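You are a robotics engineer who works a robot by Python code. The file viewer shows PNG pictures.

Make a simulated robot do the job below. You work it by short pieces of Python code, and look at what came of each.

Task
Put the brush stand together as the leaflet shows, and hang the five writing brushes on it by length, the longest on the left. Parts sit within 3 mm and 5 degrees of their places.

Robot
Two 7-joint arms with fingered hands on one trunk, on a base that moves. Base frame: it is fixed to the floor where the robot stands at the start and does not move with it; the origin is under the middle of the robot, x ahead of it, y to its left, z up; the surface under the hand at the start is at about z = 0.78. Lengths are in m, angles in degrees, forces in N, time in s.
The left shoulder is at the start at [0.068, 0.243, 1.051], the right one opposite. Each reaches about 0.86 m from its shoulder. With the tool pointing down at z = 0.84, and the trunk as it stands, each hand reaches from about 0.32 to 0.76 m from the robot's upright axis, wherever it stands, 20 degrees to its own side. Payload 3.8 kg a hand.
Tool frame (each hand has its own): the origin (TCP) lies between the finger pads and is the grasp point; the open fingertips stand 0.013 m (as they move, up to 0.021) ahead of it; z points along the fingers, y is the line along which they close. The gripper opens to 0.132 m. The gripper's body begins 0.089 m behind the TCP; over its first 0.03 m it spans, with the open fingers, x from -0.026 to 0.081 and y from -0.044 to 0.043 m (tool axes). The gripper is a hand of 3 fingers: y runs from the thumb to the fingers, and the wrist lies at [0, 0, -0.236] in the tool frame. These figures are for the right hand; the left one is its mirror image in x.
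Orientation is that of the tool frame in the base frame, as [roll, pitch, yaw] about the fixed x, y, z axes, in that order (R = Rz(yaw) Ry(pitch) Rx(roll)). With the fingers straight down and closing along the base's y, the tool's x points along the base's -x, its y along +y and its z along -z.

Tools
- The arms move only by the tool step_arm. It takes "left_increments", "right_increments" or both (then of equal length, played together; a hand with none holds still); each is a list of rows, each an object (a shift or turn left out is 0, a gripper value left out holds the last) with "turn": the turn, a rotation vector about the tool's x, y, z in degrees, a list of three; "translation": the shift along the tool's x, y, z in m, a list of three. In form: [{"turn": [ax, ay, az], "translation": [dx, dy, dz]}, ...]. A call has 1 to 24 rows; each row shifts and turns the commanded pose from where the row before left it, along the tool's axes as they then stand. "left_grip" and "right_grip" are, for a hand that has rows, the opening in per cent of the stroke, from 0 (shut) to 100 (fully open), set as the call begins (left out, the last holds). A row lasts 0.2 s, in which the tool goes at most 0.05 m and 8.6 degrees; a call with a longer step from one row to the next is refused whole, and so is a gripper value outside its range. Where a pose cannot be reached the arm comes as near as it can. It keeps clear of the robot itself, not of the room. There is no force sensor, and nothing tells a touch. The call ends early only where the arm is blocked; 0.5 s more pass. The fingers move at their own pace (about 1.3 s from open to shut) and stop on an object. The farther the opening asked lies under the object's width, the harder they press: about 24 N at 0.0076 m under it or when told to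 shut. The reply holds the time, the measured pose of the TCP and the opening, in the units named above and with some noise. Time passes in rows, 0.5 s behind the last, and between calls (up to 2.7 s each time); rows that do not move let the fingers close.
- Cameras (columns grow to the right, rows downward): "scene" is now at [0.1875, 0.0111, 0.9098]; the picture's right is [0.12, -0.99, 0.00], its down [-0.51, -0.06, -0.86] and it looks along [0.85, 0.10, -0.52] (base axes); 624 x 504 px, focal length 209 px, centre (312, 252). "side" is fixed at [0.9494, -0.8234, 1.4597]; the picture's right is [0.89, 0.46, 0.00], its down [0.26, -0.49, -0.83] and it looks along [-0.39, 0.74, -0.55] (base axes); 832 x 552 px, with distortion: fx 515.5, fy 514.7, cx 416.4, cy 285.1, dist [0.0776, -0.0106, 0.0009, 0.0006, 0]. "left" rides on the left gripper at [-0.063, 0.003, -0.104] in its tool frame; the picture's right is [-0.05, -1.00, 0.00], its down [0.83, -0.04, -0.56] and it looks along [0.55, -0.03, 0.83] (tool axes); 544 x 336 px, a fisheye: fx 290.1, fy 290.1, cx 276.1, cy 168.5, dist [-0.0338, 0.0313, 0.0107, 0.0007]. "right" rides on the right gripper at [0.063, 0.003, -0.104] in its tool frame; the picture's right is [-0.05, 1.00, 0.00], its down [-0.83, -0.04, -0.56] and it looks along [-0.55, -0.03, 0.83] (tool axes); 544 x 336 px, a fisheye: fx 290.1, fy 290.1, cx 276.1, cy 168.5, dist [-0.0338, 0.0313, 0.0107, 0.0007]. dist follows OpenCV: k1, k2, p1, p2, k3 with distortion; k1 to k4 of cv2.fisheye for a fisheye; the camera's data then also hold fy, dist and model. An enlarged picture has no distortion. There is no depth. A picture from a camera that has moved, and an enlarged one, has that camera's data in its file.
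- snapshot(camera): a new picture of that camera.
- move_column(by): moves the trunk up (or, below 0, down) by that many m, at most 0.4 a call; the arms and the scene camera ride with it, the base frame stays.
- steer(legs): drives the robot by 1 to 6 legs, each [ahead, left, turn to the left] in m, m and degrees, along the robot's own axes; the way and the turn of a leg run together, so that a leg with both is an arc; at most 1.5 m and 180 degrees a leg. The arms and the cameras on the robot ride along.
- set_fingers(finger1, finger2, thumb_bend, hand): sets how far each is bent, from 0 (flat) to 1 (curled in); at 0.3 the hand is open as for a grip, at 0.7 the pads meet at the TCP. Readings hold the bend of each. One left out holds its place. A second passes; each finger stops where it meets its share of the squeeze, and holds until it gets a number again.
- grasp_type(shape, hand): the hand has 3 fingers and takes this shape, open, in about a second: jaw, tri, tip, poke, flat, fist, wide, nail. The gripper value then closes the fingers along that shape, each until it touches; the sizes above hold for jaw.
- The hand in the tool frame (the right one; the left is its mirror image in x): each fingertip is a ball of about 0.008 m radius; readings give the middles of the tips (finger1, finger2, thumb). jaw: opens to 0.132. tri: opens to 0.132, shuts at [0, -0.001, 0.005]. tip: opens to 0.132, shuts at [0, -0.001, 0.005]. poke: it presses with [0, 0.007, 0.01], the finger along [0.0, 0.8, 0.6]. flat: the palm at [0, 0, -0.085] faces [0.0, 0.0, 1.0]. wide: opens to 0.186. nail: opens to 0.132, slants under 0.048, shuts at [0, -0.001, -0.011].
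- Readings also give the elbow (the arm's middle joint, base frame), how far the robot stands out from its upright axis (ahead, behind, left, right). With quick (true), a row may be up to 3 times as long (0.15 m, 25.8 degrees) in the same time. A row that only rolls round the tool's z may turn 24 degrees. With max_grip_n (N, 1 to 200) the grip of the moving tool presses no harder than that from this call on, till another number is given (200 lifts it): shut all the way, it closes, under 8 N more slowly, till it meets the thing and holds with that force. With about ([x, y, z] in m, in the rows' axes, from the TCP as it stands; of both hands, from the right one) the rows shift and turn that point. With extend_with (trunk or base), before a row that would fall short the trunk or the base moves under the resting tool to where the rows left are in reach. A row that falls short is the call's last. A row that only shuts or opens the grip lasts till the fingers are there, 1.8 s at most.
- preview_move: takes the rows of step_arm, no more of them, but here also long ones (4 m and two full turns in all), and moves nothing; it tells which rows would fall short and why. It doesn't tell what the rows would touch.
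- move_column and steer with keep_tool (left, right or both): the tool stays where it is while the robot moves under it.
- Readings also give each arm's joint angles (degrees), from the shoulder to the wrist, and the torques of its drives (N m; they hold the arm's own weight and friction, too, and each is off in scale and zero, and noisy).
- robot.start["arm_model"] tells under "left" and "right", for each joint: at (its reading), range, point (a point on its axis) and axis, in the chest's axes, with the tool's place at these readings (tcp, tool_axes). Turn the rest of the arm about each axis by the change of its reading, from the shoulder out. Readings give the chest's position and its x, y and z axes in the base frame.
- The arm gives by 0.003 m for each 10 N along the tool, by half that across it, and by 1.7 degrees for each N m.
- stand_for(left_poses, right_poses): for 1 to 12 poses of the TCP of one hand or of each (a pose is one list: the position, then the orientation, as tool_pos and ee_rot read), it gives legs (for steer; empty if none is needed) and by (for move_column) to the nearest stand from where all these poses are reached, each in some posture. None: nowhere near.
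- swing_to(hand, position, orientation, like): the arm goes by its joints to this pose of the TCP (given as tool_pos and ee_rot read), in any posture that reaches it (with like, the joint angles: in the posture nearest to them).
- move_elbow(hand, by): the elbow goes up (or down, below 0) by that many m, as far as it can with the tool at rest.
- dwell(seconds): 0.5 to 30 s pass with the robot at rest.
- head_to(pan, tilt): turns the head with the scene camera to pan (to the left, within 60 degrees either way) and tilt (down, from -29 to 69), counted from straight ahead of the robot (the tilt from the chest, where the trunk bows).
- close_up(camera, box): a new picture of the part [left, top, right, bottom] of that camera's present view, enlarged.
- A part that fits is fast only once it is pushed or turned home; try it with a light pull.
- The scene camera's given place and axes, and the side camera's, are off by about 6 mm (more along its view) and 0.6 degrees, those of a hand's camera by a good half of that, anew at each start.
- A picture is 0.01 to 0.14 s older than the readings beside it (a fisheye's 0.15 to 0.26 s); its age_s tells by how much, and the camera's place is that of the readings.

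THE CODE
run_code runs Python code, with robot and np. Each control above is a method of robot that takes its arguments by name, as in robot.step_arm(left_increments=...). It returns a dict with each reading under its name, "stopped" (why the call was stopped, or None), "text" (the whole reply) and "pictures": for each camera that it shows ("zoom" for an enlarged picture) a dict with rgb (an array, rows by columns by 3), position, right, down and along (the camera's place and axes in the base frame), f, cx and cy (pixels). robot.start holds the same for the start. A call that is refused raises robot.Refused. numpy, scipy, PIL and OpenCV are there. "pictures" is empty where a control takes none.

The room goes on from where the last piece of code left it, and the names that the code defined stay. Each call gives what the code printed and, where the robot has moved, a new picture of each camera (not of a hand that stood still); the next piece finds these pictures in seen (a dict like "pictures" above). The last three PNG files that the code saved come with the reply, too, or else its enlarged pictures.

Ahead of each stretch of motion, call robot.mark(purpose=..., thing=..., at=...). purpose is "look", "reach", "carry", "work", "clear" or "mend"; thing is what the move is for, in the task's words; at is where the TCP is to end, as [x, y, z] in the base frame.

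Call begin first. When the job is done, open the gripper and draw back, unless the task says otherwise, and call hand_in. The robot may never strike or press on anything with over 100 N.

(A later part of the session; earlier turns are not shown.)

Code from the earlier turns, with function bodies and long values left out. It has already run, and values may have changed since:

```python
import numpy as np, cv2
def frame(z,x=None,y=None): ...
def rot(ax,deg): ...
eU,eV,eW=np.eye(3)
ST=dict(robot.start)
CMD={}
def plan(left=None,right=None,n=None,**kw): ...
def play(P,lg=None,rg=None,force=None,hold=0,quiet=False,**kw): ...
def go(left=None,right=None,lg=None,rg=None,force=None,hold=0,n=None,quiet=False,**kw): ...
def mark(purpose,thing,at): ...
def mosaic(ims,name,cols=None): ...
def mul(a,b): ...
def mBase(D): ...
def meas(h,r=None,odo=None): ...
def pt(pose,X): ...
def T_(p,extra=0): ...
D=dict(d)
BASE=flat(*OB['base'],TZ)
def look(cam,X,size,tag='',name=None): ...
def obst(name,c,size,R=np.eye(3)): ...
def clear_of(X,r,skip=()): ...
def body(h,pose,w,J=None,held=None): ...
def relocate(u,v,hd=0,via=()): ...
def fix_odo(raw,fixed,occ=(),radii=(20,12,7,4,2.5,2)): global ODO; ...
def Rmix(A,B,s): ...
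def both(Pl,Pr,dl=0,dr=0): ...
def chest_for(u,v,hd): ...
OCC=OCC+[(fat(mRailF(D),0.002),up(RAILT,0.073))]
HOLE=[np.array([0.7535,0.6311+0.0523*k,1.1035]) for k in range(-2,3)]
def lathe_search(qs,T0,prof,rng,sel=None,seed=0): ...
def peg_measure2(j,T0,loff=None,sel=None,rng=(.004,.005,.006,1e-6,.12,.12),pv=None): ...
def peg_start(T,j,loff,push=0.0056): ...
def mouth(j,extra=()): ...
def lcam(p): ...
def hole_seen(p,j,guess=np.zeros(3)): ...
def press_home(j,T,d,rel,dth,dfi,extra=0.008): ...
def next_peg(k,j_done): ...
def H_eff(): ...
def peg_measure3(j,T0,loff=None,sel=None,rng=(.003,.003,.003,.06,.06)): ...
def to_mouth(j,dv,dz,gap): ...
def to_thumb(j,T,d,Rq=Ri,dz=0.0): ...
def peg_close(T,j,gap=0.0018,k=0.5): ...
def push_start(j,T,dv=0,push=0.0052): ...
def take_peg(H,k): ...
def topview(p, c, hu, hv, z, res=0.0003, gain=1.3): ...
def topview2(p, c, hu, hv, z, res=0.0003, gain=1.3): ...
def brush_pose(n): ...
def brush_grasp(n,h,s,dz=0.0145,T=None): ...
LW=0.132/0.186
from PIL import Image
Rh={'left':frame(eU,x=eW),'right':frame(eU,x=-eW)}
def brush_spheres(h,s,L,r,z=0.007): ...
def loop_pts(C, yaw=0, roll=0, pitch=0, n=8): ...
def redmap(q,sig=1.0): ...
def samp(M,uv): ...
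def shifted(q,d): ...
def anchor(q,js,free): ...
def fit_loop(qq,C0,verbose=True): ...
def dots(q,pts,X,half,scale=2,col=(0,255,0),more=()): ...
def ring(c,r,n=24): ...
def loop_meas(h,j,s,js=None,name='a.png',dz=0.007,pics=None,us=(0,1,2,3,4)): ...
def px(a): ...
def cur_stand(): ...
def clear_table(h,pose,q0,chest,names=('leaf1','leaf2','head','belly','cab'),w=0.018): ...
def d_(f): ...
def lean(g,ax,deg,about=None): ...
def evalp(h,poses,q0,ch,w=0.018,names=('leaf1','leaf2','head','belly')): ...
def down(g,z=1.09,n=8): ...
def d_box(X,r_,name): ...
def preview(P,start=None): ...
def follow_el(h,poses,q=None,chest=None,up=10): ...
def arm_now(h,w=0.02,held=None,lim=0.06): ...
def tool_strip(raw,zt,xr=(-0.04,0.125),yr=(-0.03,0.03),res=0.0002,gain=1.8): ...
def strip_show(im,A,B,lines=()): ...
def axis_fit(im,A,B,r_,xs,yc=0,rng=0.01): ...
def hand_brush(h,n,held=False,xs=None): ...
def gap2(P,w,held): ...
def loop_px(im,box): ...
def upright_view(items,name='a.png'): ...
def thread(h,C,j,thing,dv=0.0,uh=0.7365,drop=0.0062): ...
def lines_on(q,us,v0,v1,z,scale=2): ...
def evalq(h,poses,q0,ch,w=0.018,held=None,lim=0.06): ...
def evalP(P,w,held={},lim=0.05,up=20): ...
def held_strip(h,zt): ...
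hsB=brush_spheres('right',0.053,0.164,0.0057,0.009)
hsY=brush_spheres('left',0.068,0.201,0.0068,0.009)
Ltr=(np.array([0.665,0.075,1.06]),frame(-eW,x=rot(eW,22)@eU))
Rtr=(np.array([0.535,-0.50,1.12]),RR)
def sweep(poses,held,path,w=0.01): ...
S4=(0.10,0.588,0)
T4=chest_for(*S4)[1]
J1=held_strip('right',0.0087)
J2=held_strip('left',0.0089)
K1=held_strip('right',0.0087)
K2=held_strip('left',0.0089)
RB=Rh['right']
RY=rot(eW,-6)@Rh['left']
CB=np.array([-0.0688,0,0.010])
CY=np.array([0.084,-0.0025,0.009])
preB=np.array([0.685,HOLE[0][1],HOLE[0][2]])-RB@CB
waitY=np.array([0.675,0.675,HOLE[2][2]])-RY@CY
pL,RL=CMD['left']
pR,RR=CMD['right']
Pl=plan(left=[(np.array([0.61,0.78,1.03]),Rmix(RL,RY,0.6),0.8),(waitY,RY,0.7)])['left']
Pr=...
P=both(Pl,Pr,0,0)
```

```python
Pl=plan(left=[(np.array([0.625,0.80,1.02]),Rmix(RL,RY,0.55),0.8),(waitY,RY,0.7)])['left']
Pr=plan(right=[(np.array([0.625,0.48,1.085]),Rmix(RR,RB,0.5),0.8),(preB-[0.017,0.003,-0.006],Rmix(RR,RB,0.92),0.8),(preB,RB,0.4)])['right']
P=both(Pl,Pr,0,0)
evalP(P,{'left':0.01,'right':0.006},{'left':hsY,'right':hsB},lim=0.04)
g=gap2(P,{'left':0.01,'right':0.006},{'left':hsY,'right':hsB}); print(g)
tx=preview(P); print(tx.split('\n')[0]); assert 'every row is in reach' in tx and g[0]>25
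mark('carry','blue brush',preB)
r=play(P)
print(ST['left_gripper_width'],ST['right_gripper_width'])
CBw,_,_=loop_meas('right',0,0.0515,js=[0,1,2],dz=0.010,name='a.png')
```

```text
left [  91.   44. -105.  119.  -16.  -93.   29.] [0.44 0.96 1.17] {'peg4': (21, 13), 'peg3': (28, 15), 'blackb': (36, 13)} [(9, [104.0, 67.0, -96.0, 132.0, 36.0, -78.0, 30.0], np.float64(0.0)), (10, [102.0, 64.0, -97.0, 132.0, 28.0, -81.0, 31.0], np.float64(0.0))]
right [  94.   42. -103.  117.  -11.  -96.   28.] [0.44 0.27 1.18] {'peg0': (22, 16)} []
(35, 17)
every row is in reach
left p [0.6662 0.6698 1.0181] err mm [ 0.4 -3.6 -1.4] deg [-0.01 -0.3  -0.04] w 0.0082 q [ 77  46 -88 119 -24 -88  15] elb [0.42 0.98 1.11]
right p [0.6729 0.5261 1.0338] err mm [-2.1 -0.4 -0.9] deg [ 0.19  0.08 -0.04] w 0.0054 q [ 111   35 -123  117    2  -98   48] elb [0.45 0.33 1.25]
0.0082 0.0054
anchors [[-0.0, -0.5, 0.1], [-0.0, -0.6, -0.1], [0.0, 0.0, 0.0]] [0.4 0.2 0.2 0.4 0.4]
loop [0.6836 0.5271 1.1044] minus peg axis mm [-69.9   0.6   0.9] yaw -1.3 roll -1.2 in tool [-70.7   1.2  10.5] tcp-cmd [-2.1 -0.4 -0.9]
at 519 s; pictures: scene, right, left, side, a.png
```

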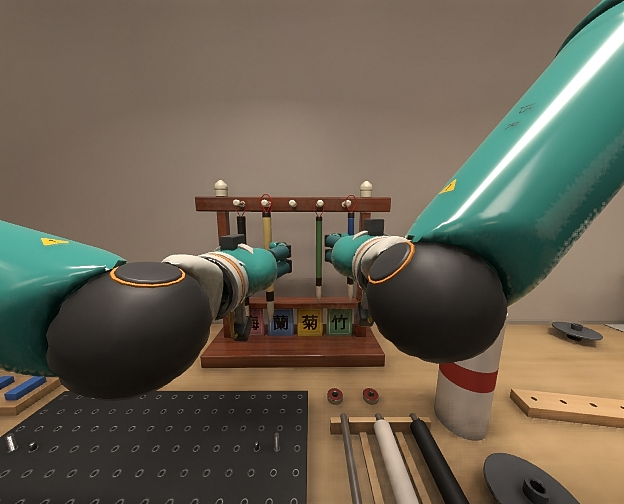

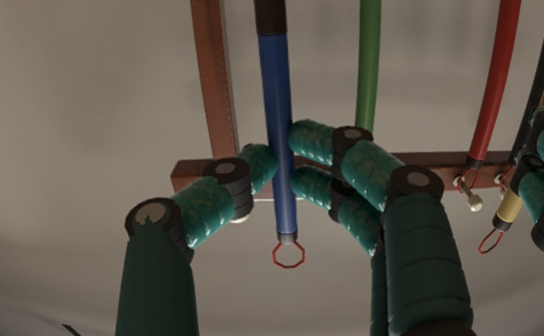

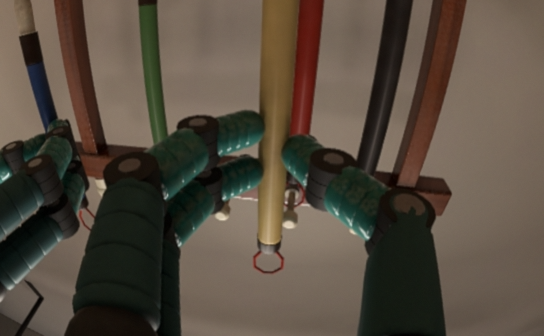

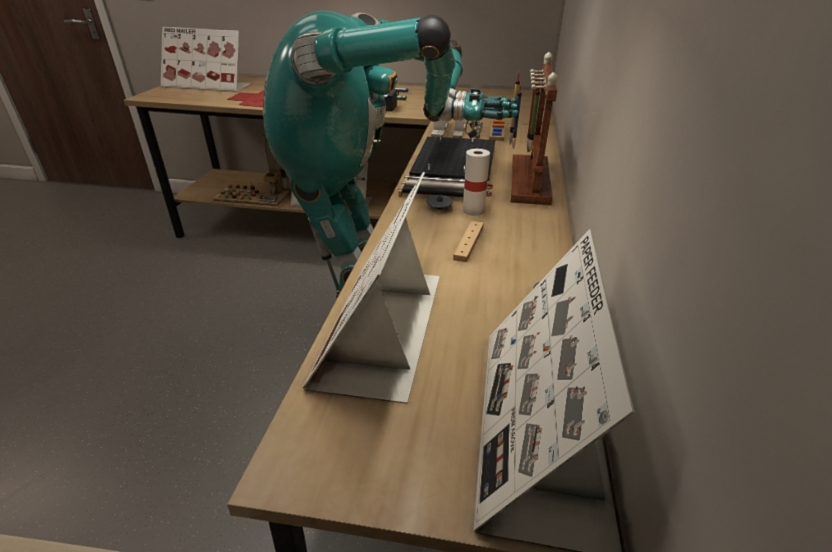

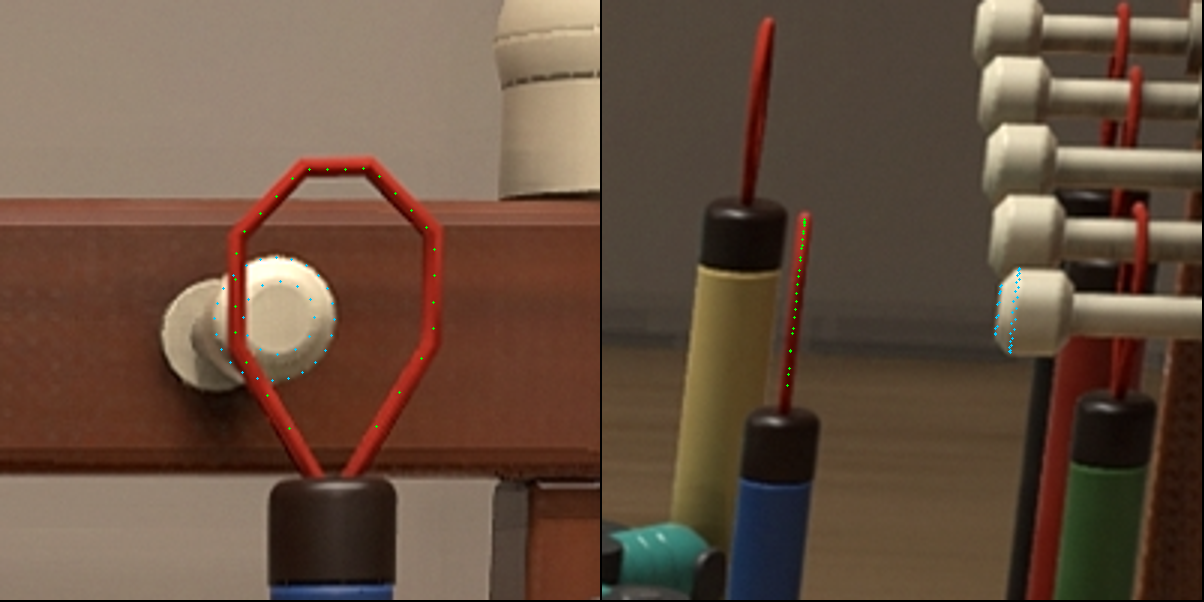

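```python
pR,RR=CMD['right']
dR=np.array([0.0250,-0.0008,-0.0005])
mark('carry','blue brush',pR+dR)
r=go(right=[(pR+dR*np.array([0.55,1,1]),RR,0.18),(pR+dR,RR,0.12)])
print(ST['left_gripper_width'],ST['left_fingertips'])
CBw,_,_=loop_meas('right',0,0.053,js=[0,1],dz=0.0105,name='a.png')
```

```text
right p [0.698  0.5244 1.0331] err mm [-2.  -1.3 -1.1] deg [-0.06 -0.08 -0.04] w 0.0054 q [ 111   35 -123  112    1  -93   48] elb [0.45 0.33 1.26]
0.0084 [[-0.0111, 0.0119, 0.0049], [0.0121, 0.0103, 0.0051], [0.0003, -0.0117, 0.0036]]
anchors [[-0.0, -0.4, 0.2], [-0.0, -0.7, 0.1]] [0.4 0.2 0.2 0.4 0.3]
loop [0.7093 0.5265 1.1043] minus peg axis mm [-44.2   0.    0.8] yaw -2.2 roll -1.0 in tool [-71.2   2.   11.4] tcp-cmd [-2.  -1.3 -1.1]
at 520 s; pictures: scene, right, left, side, a.png
```

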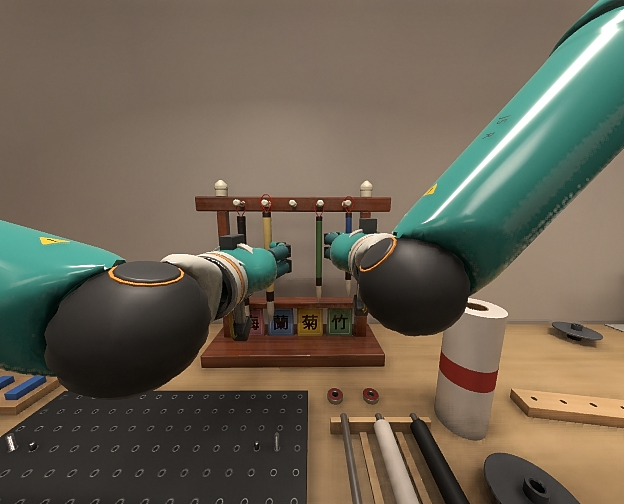

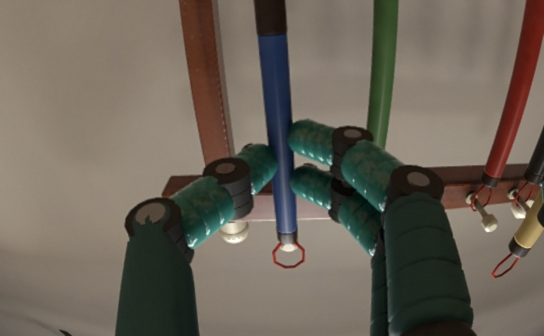

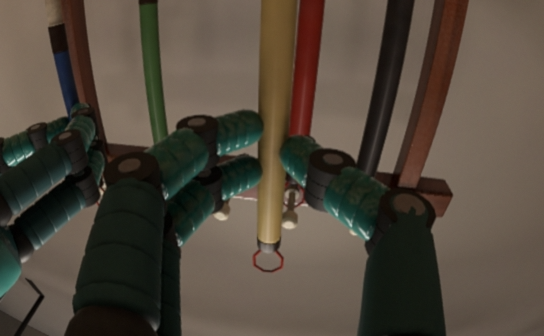

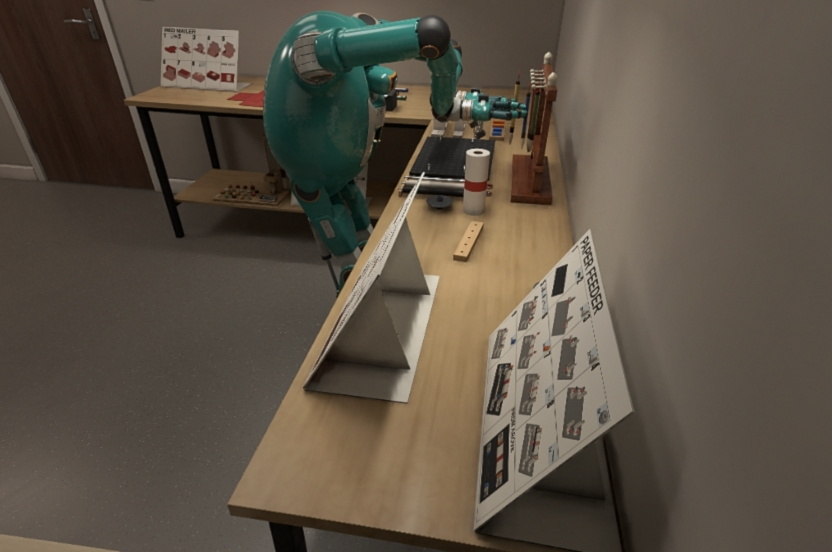

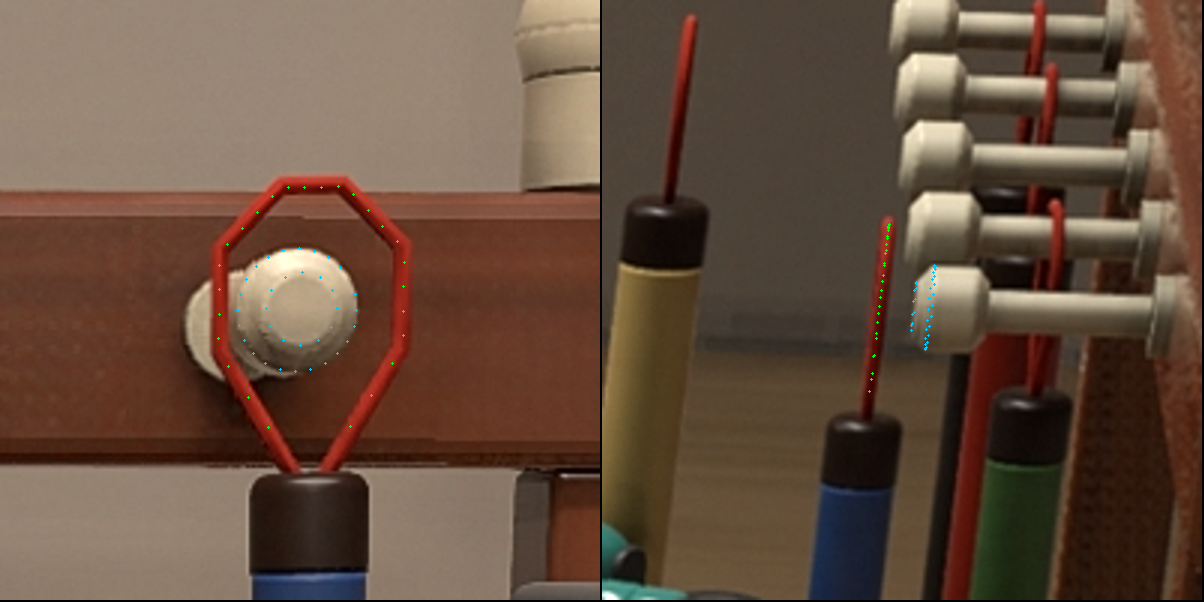

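```python
K3=held_strip('left',0.0089)
m=meas('left')
zs=look('side',m[0]+[0,0,0.02],0.12); zc=look('scene',m[0]+[0.0,0,0.045],0.12)
mosaic([K2,K3,Image.fromarray(np.clip(zs['rgb']*1.5,0,255).astype(np.uint8)),Image.fromarray(np.clip(zc['rgb']*1.5,0,255).astype(np.uint8))],'a.png',2)
print(ST['left_bend'],ST['right_bend'])
```

```text
[0.68, 0.68, 0.67] [0.69, 0.69, 0.68]
at 520 s; pictures: a.png
```

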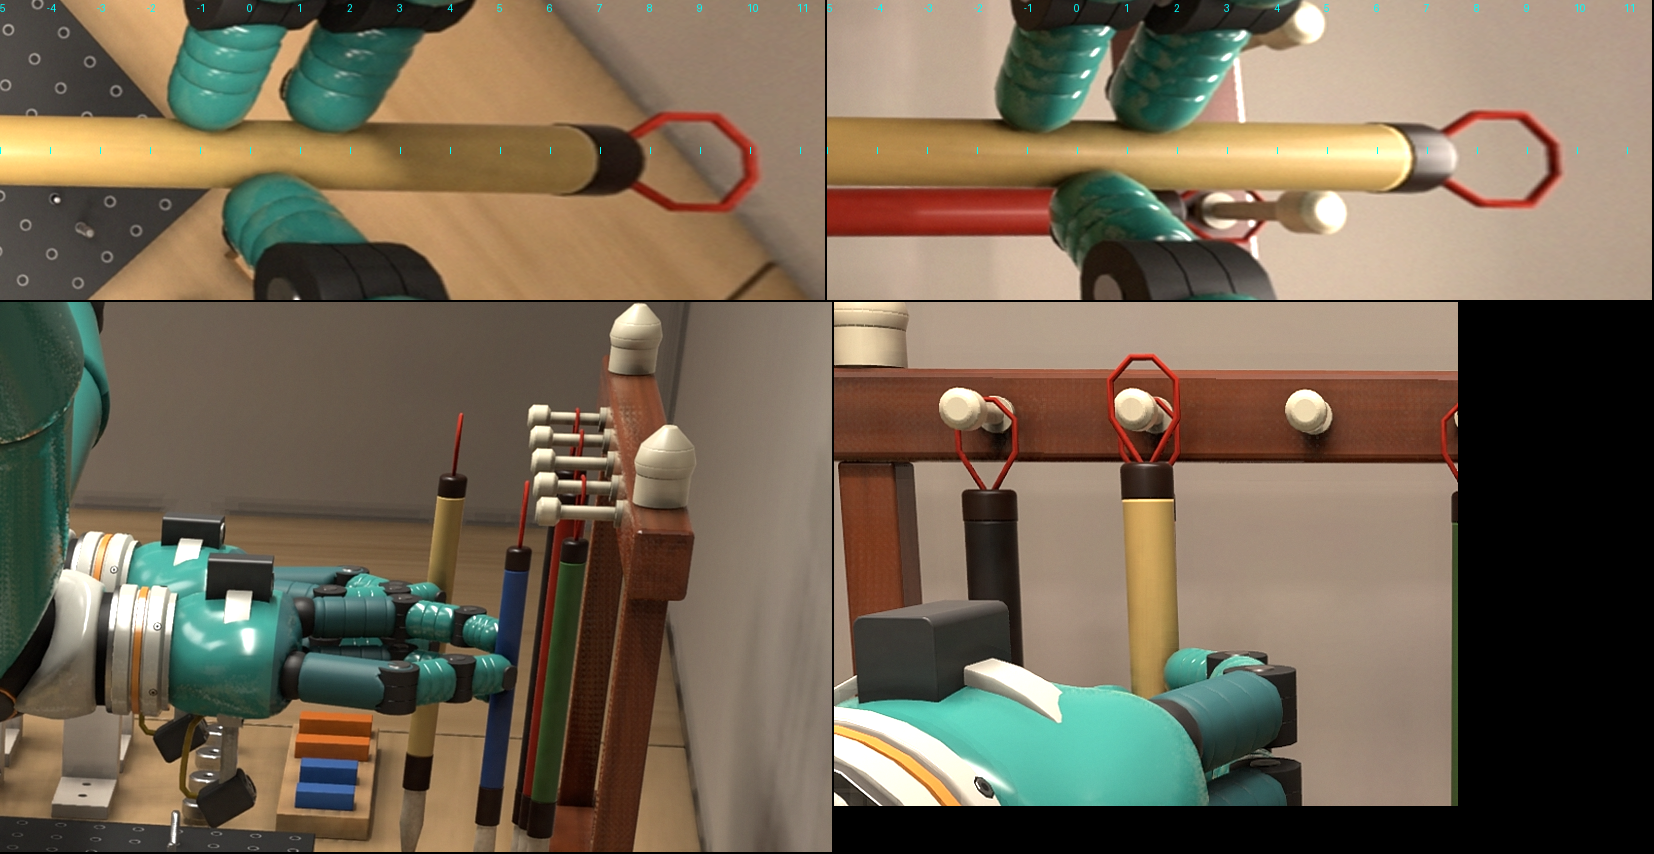

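```python
r=thread('right',CBw,0,'blue brush',drop=0.0070,uh=0.7362)
print(ST['left_gripper_width'],ST['left_fingertips'])
CB2,_,_=loop_meas('right',0,0.0535,js=[0,1],dz=0.011,name='b.png')
K4=held_strip('left',0.0089)
mosaic([K3,K4],'a.png',2)
```

```text
right p [0.7252 0.5261 1.025 ] err mm [-1.7  0.4 -1.4] deg [ 0.   -0.    0.26] w 0.0054 q [ 110   34 -123  106    1  -88   49] elb [0.45 0.33 1.25]
0.0087 [[-0.0111, 0.0119, 0.0049], [0.0121, 0.0103, 0.0051], [-0.0001, -0.0128, 0.0043]]
anchors [[-0.0, -0.4, 0.1], [-0.0, -0.6, 0.1]] [0.3 0.1 0.2 0.3 0.3]
loop [0.7366 0.5264 1.0964] minus peg axis mm [-16.9  -0.1  -7.1] yaw -3.3 roll -2.0 in tool [-71.4   0.3  11.4] tcp-cmd [-1.7  0.4 -1.4]
at 523 s; pictures: scene, right, side, b.png, a.png
```

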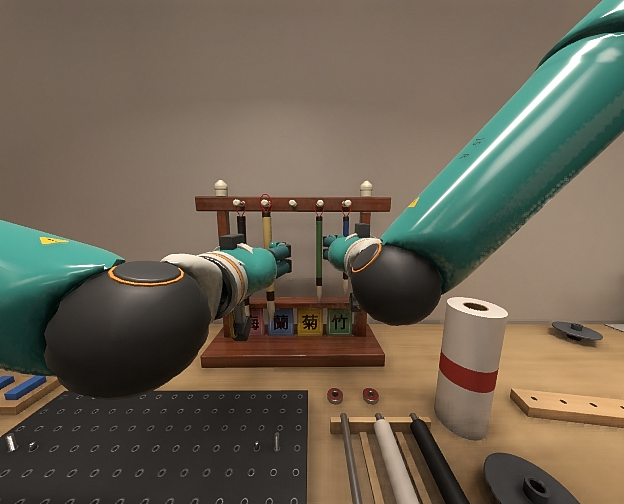

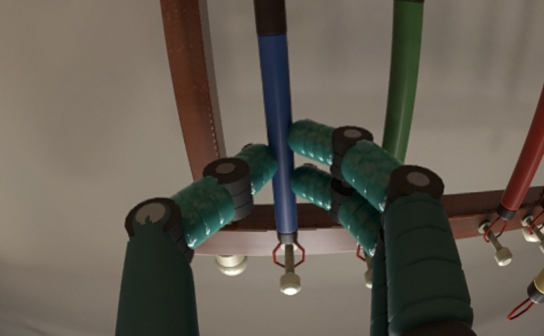

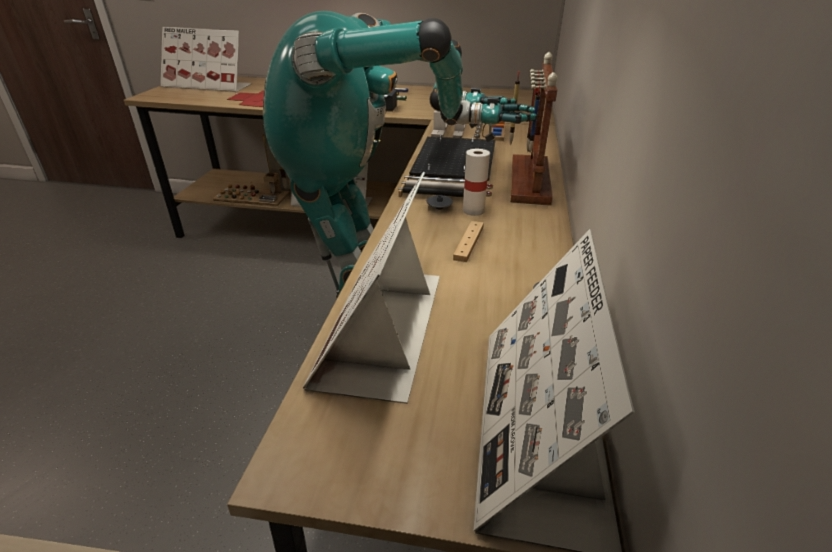

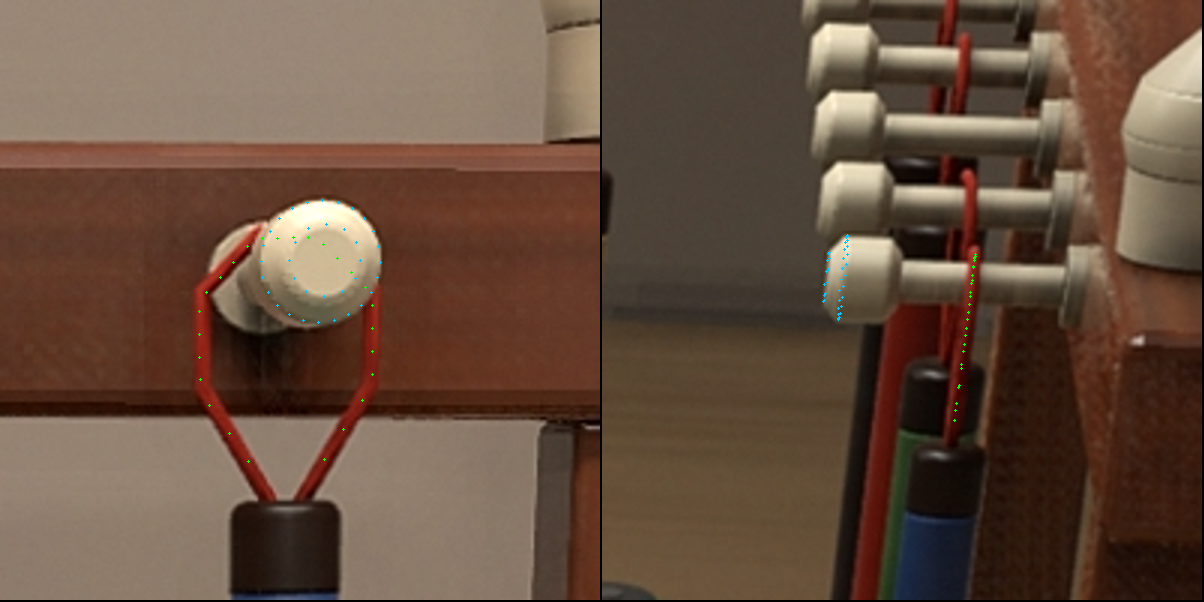

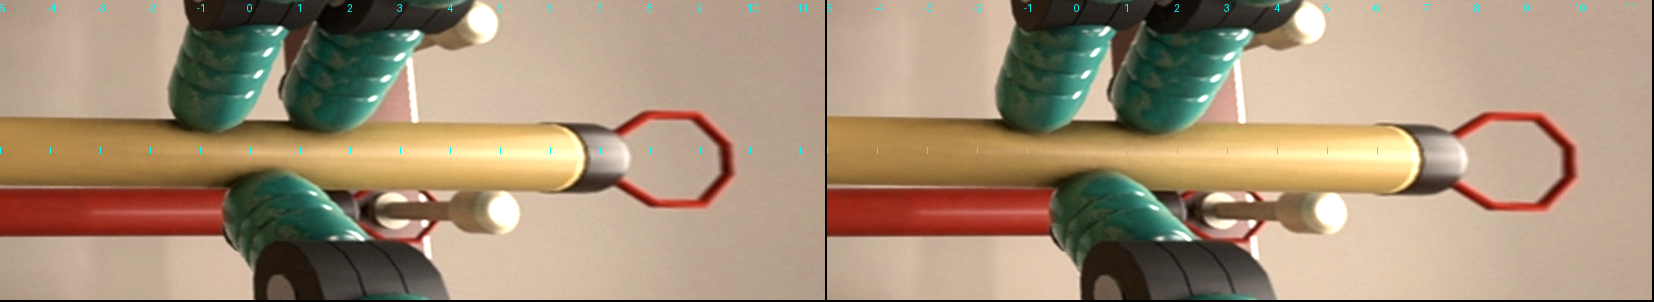

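```python
pR,RR=CMD['right']
mark('clear','blue brush',pR)
r=go(right=[(pR+[0,0,-0.0001],RR,0.05)],rg=0.023,hold=2)
print(ST['left_gripper_width'])
CYw,yw,rl_=loop_meas('left',3,0.066,js=[2,4],dz=0.009,name='a.png')
```

```text
right p [0.726  0.5244 1.0249] err mm [-0.9 -1.3 -1.4] deg [0.06 0.08 0.16] w 0.0225 q [ 110   34 -124  106    1  -89   49] elb [0.45 0.33 1.25]
0.0087
anchors [[-0.0, -0.6, 0.0], [-0.0, -0.7, 0.3]] [0.4 0.4 0.3 0.4 0.6]
loop [0.6767 0.6731 1.1044] minus peg axis mm [-76.8 -10.3   0.9] yaw -1.3 roll -0.9 in tool [86.5 -4.4 10.4] tcp-cmd [ 0.3 -3.6 -1.6]
at 525 s; pictures: scene, right, side, a.png
```

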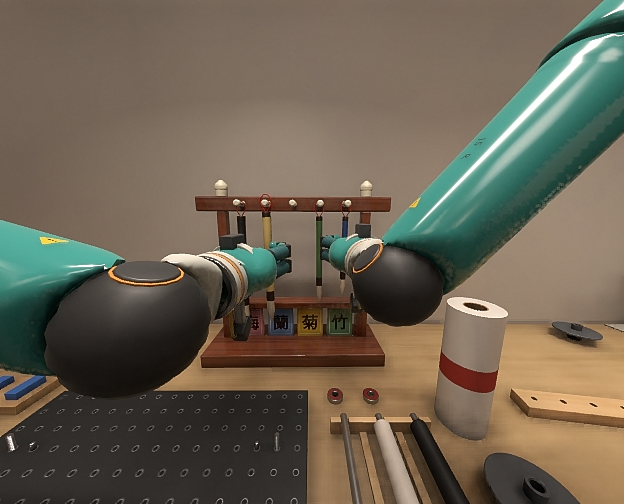

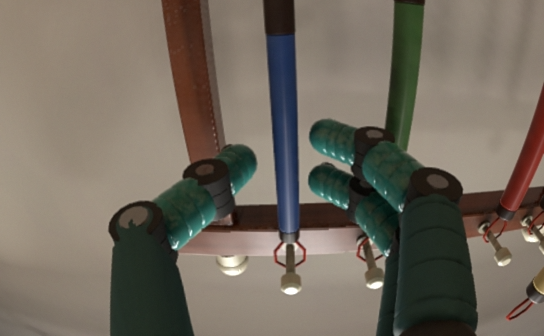

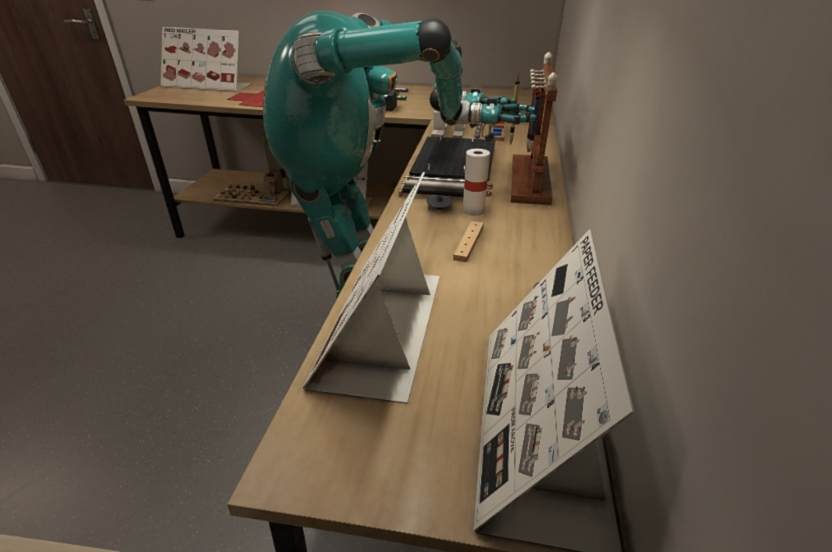

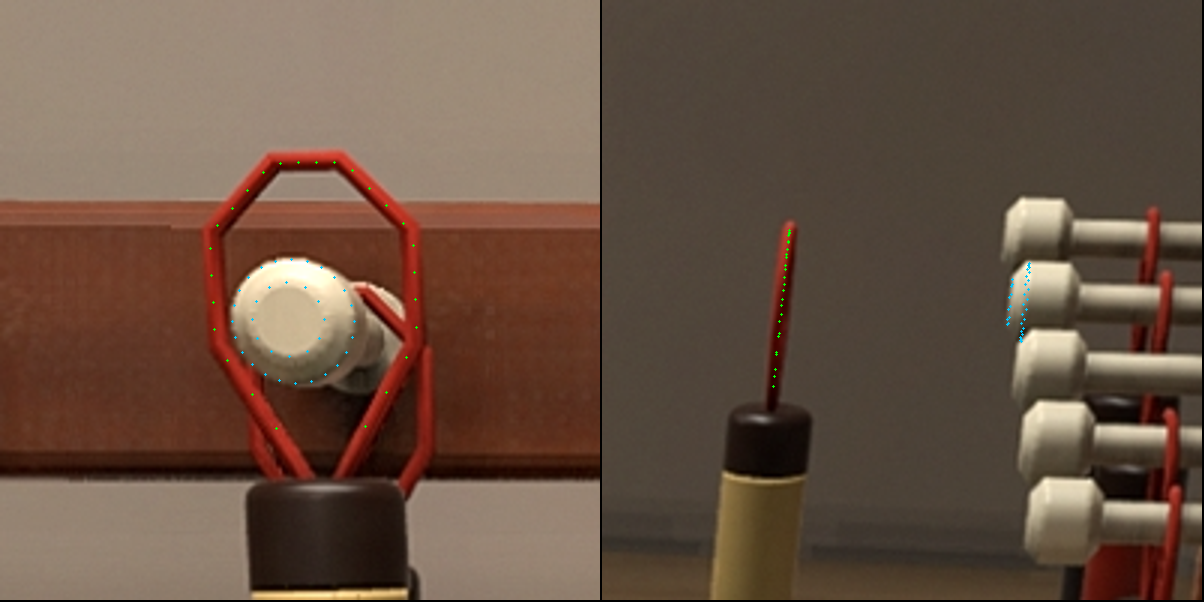

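```python
obst('blueb',np.array([0.737,0.5265,1.01]),np.array([0.012,0.012,0.19]))
pL,RL=CMD['left']; pR,RR=CMD['right']
Rrest=rot(eV,50)@rot(eW,0)@RR; Rrest=rot(eW,12)@Rrest
restR=np.array([0.60,0.40,1.065])
Pr=plan(right=[(pR-RR[:,2]*0.045,RR,0.3),(np.array([0.64,0.47,1.055]),Rmix(RR,Rrest,0.5),0.8),(restR,Rrest,0.8)])['right']
dL=np.array([0.031,-0.0435,-0.0008])
Pl=plan(left=[(pL+dL*np.array([0.35,1,1]),RL,0.3),(pL+dL,RL,0.14)])['left']
P=both(Pl,Pr,5,0); print(len(Pl),len(Pr))
evalP(P,{'left':0.009,'right':0.023},{'left':hsY},lim=0.04)
g=gap2(P,{'left':0.009,'right':0.023},{'left':hsY}); print(g)
tx=preview(P); print(tx.split('\n')[0]); assert 'every row is in reach' in tx and g[0]>20
mark('clear','blue brush',restR)
r=play({'right':P['right'][:5]},quiet=True) if False else None
mark('carry','yellow brush',pL+dL)
r=play(P)
print(ST['left_gripper_width'])
CYw,yw,rl_=loop_meas('left',2,0.069,js=[1,2,3],dz=0.010,name='a.png')
```

```text
8 12
left [  93.   37. -103.  109.  -12.  -90.   29.] [0.46 0.91 1.17] {'rail': (35, 12), 'peg3': (31, 5), 'peg2': (0, 12), 'peg1': (37, 12), 'redb': (33, 12), 'greenb': (34, 12)} []
right [116.  83. -98. 129.  68. -55. -21.] [0.3  0.12 1.31] {'post1': (26, 0), 'greenb': (17, 0), 'blueb': (4, 0)} [(7, [105.0, 68.0, -96.0, 133.0, 26.0, -70.0, 12.0], np.float64(0.0)), (8, [107.0, 73.0, -95.0, 134.0, 37.0, -64.0, 5.0], np.float64(0.0)), (9, [110.0, 78.0, -96.0, 133.0, 49.0, -59.0, -4.0], np.float64(0.0))]
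(38, 2)
every row is in reach
left p [0.6959 0.6287 1.0189] err mm [-0.9 -1.2  0.2] deg [-0.12 -0.27 -0.24] w 0.0087 q [ 79  38 -87 109 -21 -85  15] elb [0.44 0.94 1.1 ]
right p [0.5985 0.3979 1.0615] err mm [-1.5 -2.1 -3.5] deg [ 0.02 -0.1   0.16] w 0.0225 q [ 137   79 -126  129   66  -43  -14] elb [0.29 0.14 1.37]
0.0087
anchors [[-0.0, -0.7, -0.1], [-0.0, -0.6, 0.1], [-0.0, -0.7, 0.2]] [0.4 0.4 0.3 0.5 0.4]
loop [0.7071 0.6309 1.104 ] minus peg axis mm [-46.4  -0.2   0.5] yaw -2.3 roll -0.6 in tool [85.  -3.2 11.3] tcp-cmd [-0.9 -1.2  0.2]
at 528 s; pictures: scene, right, left, side, a.png
```

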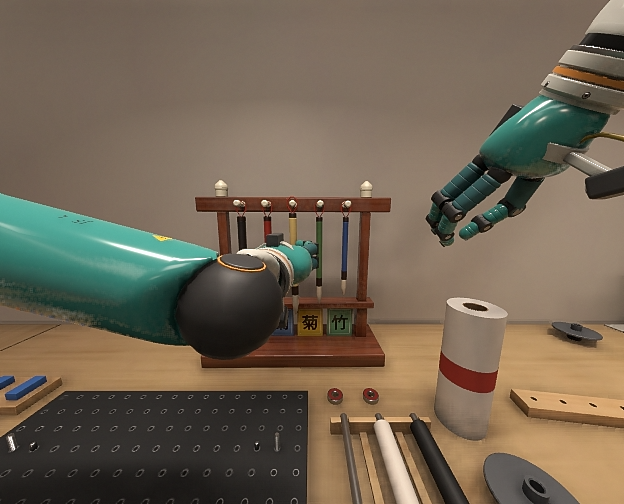

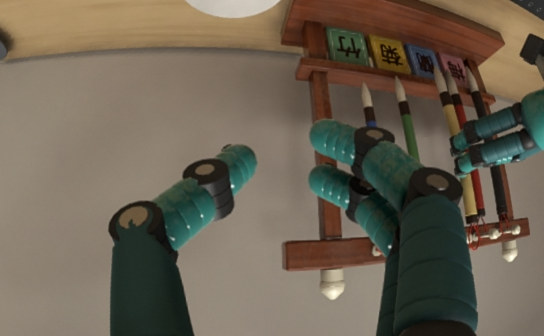

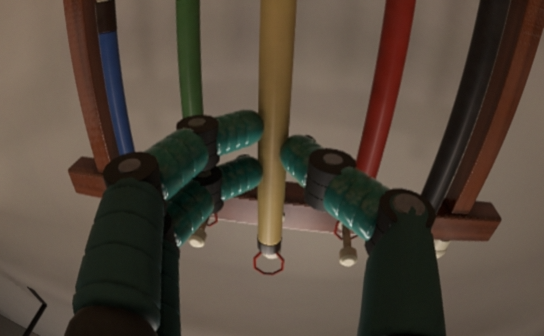

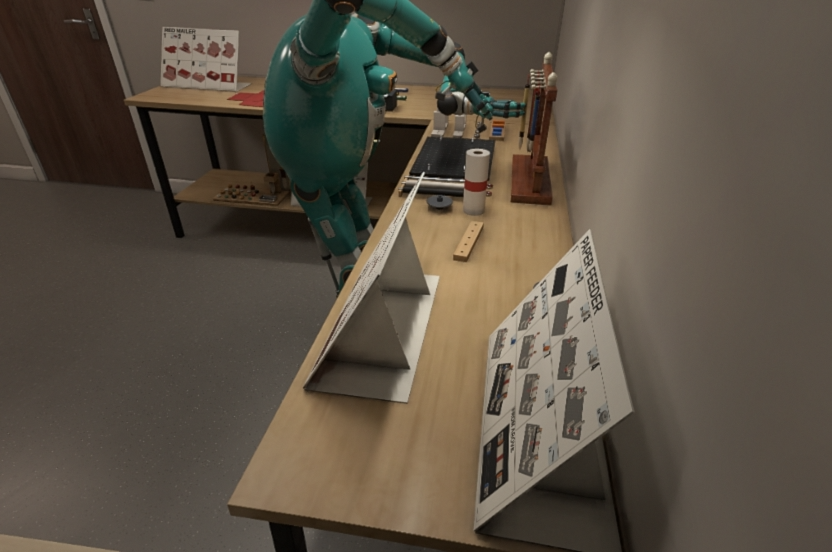

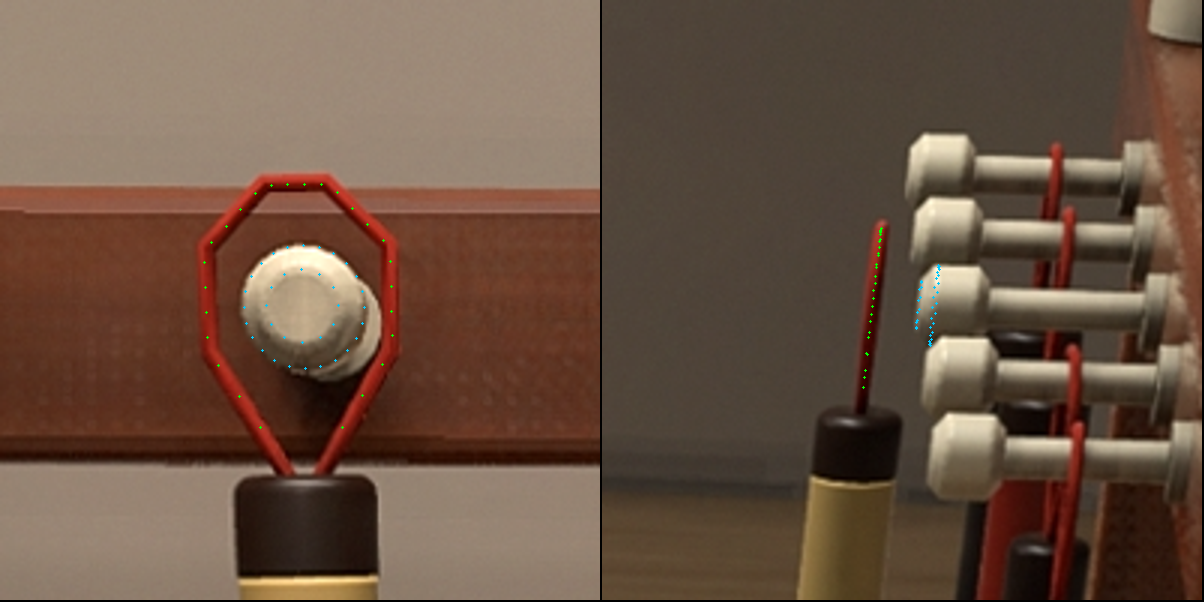

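```python
r=thread('left',CYw,2,'yellow brush',dv=0.0003,drop=0.0066,uh=0.7365)
CY2,_,_=loop_meas('left',2,0.068,js=[1,2,3],dz=0.011,name='a.png')
```

```text
left p [0.7249 0.6278 1.0099] err mm [-1.3 -2.6 -1.7] deg [-0.08 -0.18 -0.34] w 0.0088 q [ 79  37 -86 102 -21 -79  16] elb [0.44 0.93 1.1 ]
anchors [[-0.0, -0.7, -0.1], [-0.0, -0.6, -1.4], [-0.0, -0.6, 0.2]] [0.2 0.3 0.  0.2 0.2]
loop [0.7424 0.626  1.0745] minus peg axis mm [-11.1  -5.1 -29. ] yaw -3.5 roll -1.6 in tool [64.5 -0.1 17.8] tcp-cmd [-1.3 -2.6 -1.7]
at 530 s; pictures: scene, left, side, a.png
```

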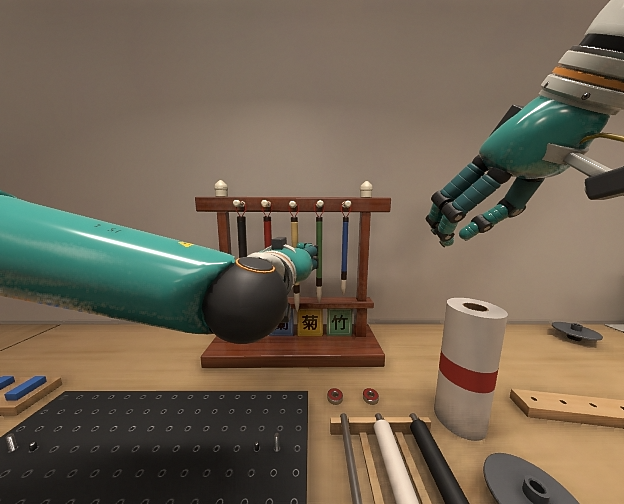

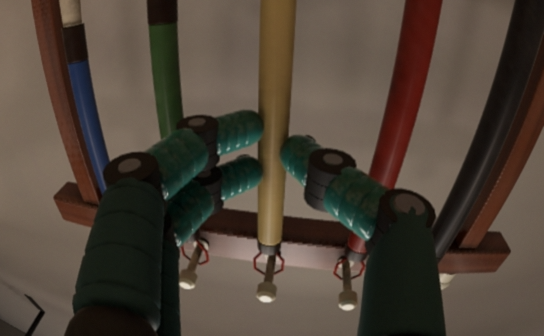

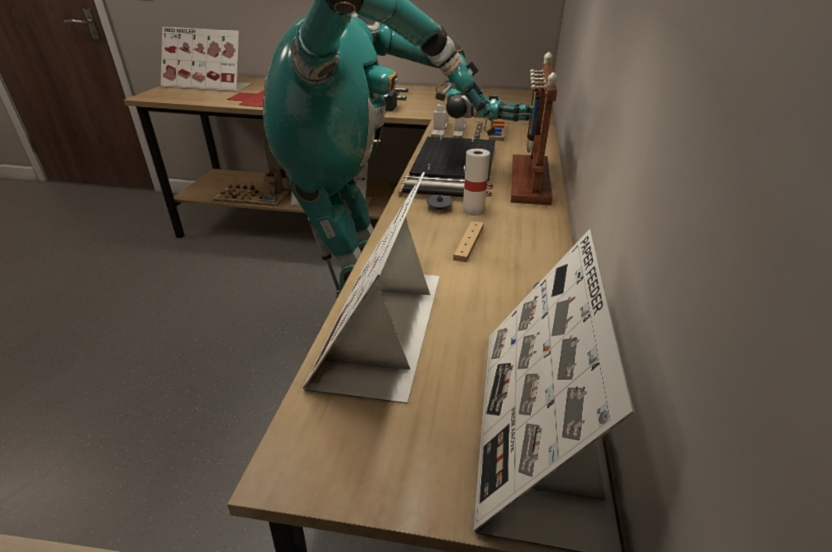

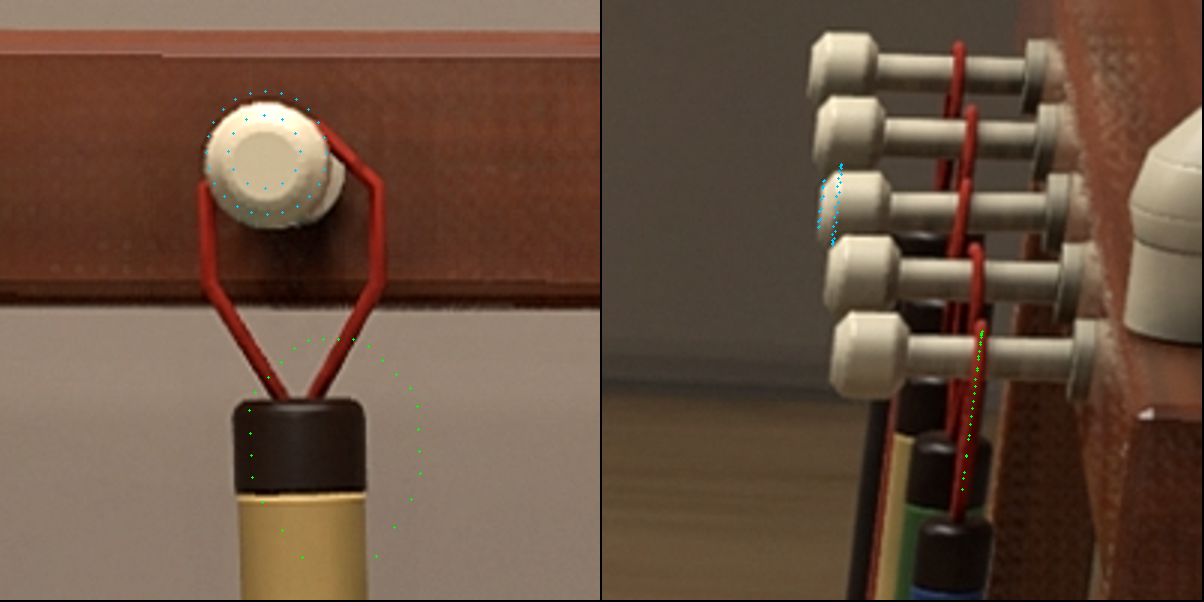

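```python
pL,RL=CMD['left']
mark('clear','yellow brush',pL+[0,0,0.001])
r=go(left=[(pL+[0,0.0008,0.001],RL,0.05)],lg=0.023*LW,hold=2)
X=np.array([0.72,0.6311,1.10])
qs=T_(look('scene',X,0.14)); qd=T_(look('side',X,0.16))
print((anchor(qs,[1,2,3],(0,1,1))*1e3).round(1),(anchor(qd,[0,1,2,3,4],(1,0,1))*1e3).round(1))
mosaic([Image.fromarray(np.clip(q['rgb']*1.3,0,255).astype(np.uint8)) for q in (qs,qd)],'a.png',2)
```

```text
left p [0.7259 0.6301 1.0112] err mm [-0.4 -1.1 -1.4] deg [ 0.    0.   -0.34] w 0.0224 q [ 79  37 -86 103 -21 -80  16] elb [0.44 0.93 1.1 ]
[[-0.  -0.7 -0. ]
 [-0.  -0.5 -1.3]
 [-0.  -0.6  0.3]] [[ 0.4 -0.  -0.3]
 [ 0.4  0.  -0. ]
 [ 0.3  0.  -0.8]
 [ 0.4  0.   0.3]
 [ 0.5 -0.   0.3]]
at 532 s; pictures: scene, left, side, a.png
```

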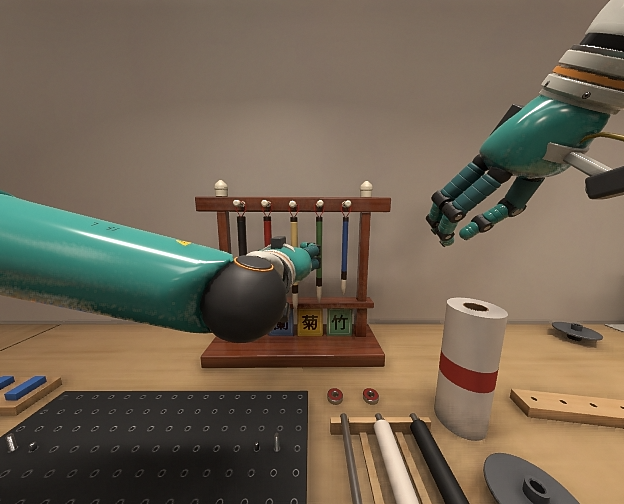

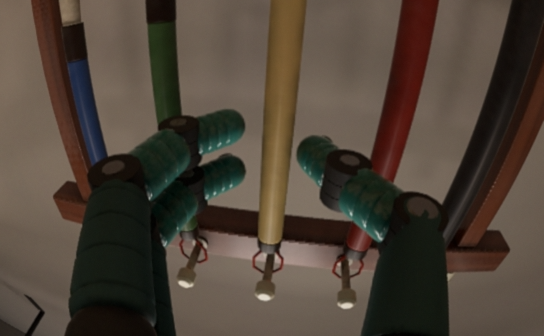

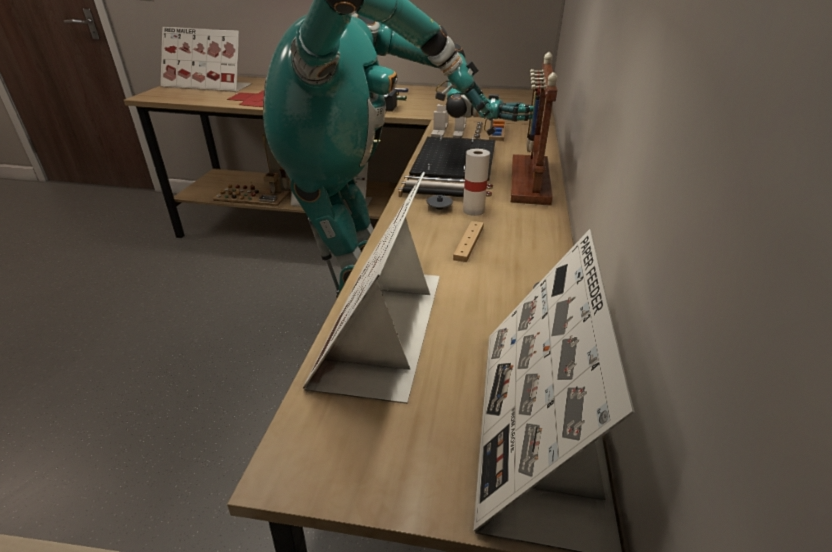

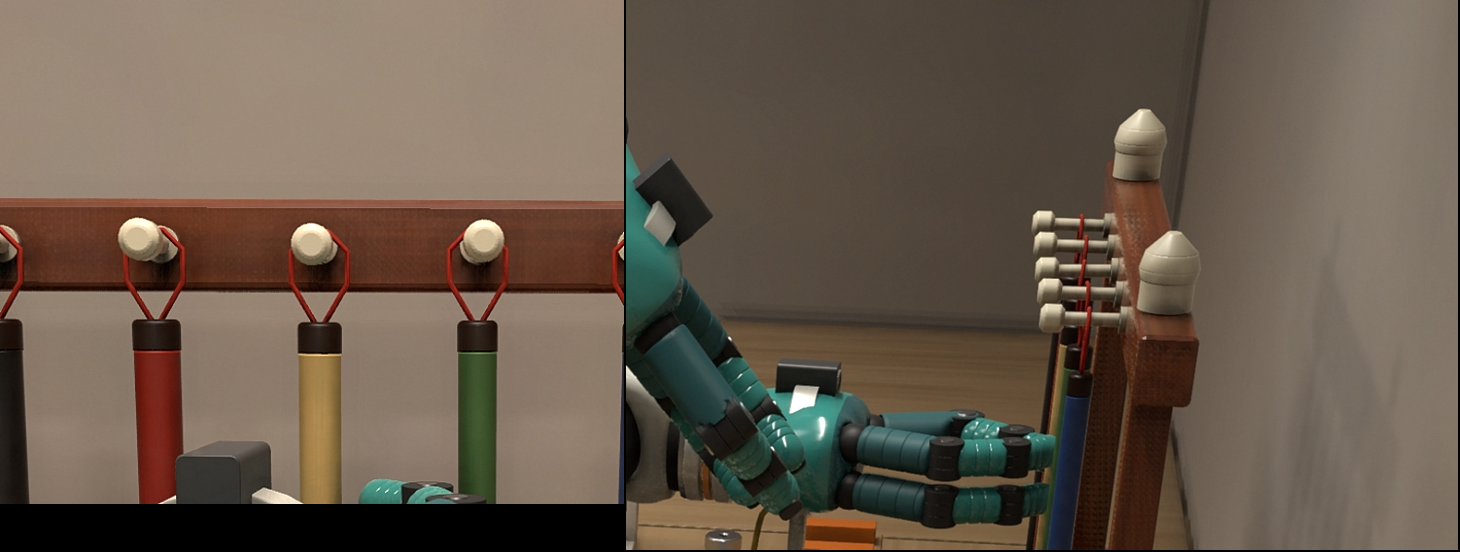

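```python
obst('yellowb',np.array([0.737,0.6311,0.99]),np.array([0.014,0.014,0.23]))
pL,RL=CMD['left']; pR,RR=CMD['right']
RrestL=rot(eW,-12)@rot(eV,50)@Rh['left']; restL=np.array([0.585,0.83,1.04])
Pl=plan(left=[(pL+[-0.05,0.001,0],RL,0.3),(np.array([0.63,0.72,1.02]),Rmix(RL,RrestL,0.5),0.8),(restL,RrestL,0.8)])['left']
k=[i for i,(p,R) in enumerate(Pl) if p[0]<0.655][0]+1; print(len(Pl),k)
Pa={'left':Pl[:k]}
n=len(Pl)-k
Pb={'left':Pl[k:],'right':[(pR+np.array([-0.015,-0.01,0.005])*(i+1)/n,RR) for i in range(n)]}
evalP({'left':Pl},{'left':0.023},lim=0.04); evalP(Pb,{'left':0.09,'right':0.09},lim=0.05)
tx=preview({'left':Pl}); print(tx.split('\n')[0]); assert 'every row is in reach' in tx
mark('clear','yellow brush',restL)
r=play(Pa,quiet=True)
r=play(Pb,lg=0.09*LW,rg=0.09)
```

```text
13 6
left [ 112.   89. -100.  134.   62.  -54.  -19.] [0.29 1.11 1.3 ] {'redb': (12, 0), 'greenb': (18, 0), 'yellowb': (3, 0)} [(7, [99.0, 61.0, -99.0, 133.0, 13.0, -77.0, 19.0], np.float64(0.0)), (8, [101.0, 68.0, -98.0, 136.0, 21.0, -70.0, 14.0], np.float64(0.0)), (9, [103.0, 75.0, -97.0, 137.0, 31.0, -64.0, 7.0], np.float64(0.0)), (10, [106.0, 81.0, -97.0, 137.0, 43.0, -59.0, -2.0], np.float64(0.0)), (11, [109.0, 86.0, -98.0, 135.0, 55.0, -55.0, -13.0], np.float64(0.0)), (12, [112.0, 89.0, -100.0, 134.0, 62.0, -54.0, -19.0], np.float64(0.0))]
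left [ 112.   89. -100.  134.   62.  -54.  -19.] [0.29 1.11 1.3 ] {} [(1, [98.0, 61.0, -98.0, 133.0, 12.0, -77.0, 18.0], np.float64(0.0)), (2, [100.0, 68.0, -97.0, 136.0, 21.0, -71.0, 14.0], np.float64(0.0)), (3, [103.0, 75.0, -97.0, 137.0, 31.0, -64.0, 7.0], np.float64(0.0)), (4, [106.0, 81.0, -97.0, 137.0, 43.0, -59.0, -2.0], np.float64(0.0)), (5, [109.0, 86.0, -98.0, 135.0, 55.0, -55.0, -13.0], np.float64(0.0)), (6, [112.0, 89.0, -100.0, 134.0, 62.0, -54.0, -19.0], np.float64(0.0))]
right [ 119.   86. -101.  132.   68.  -55.  -21.] [0.28 0.11 1.32] {} [(6, [119.0, 86.0, -101.0, 132.0, 68.0, -55.0, -21.0], np.float64(0.0))]
every row is in reach
left p [0.5853 0.8278 1.0385] err mm [ 0.3 -2.2 -1.5] deg [-0.07  0.02 -0.11] w 0.0872 q [ 92  88 -76 134  63 -61 -22] elb [0.29 1.12 1.26]
right p [0.5834 0.3867 1.0692] err mm [-1.6 -3.3 -0.8] deg [-0.05 -0.11  0.09] w 0.0897 q [ 136   84 -123  132   67  -46  -17] elb [0.27 0.13 1.36]
at 535 s; pictures: scene, right, left, side
```

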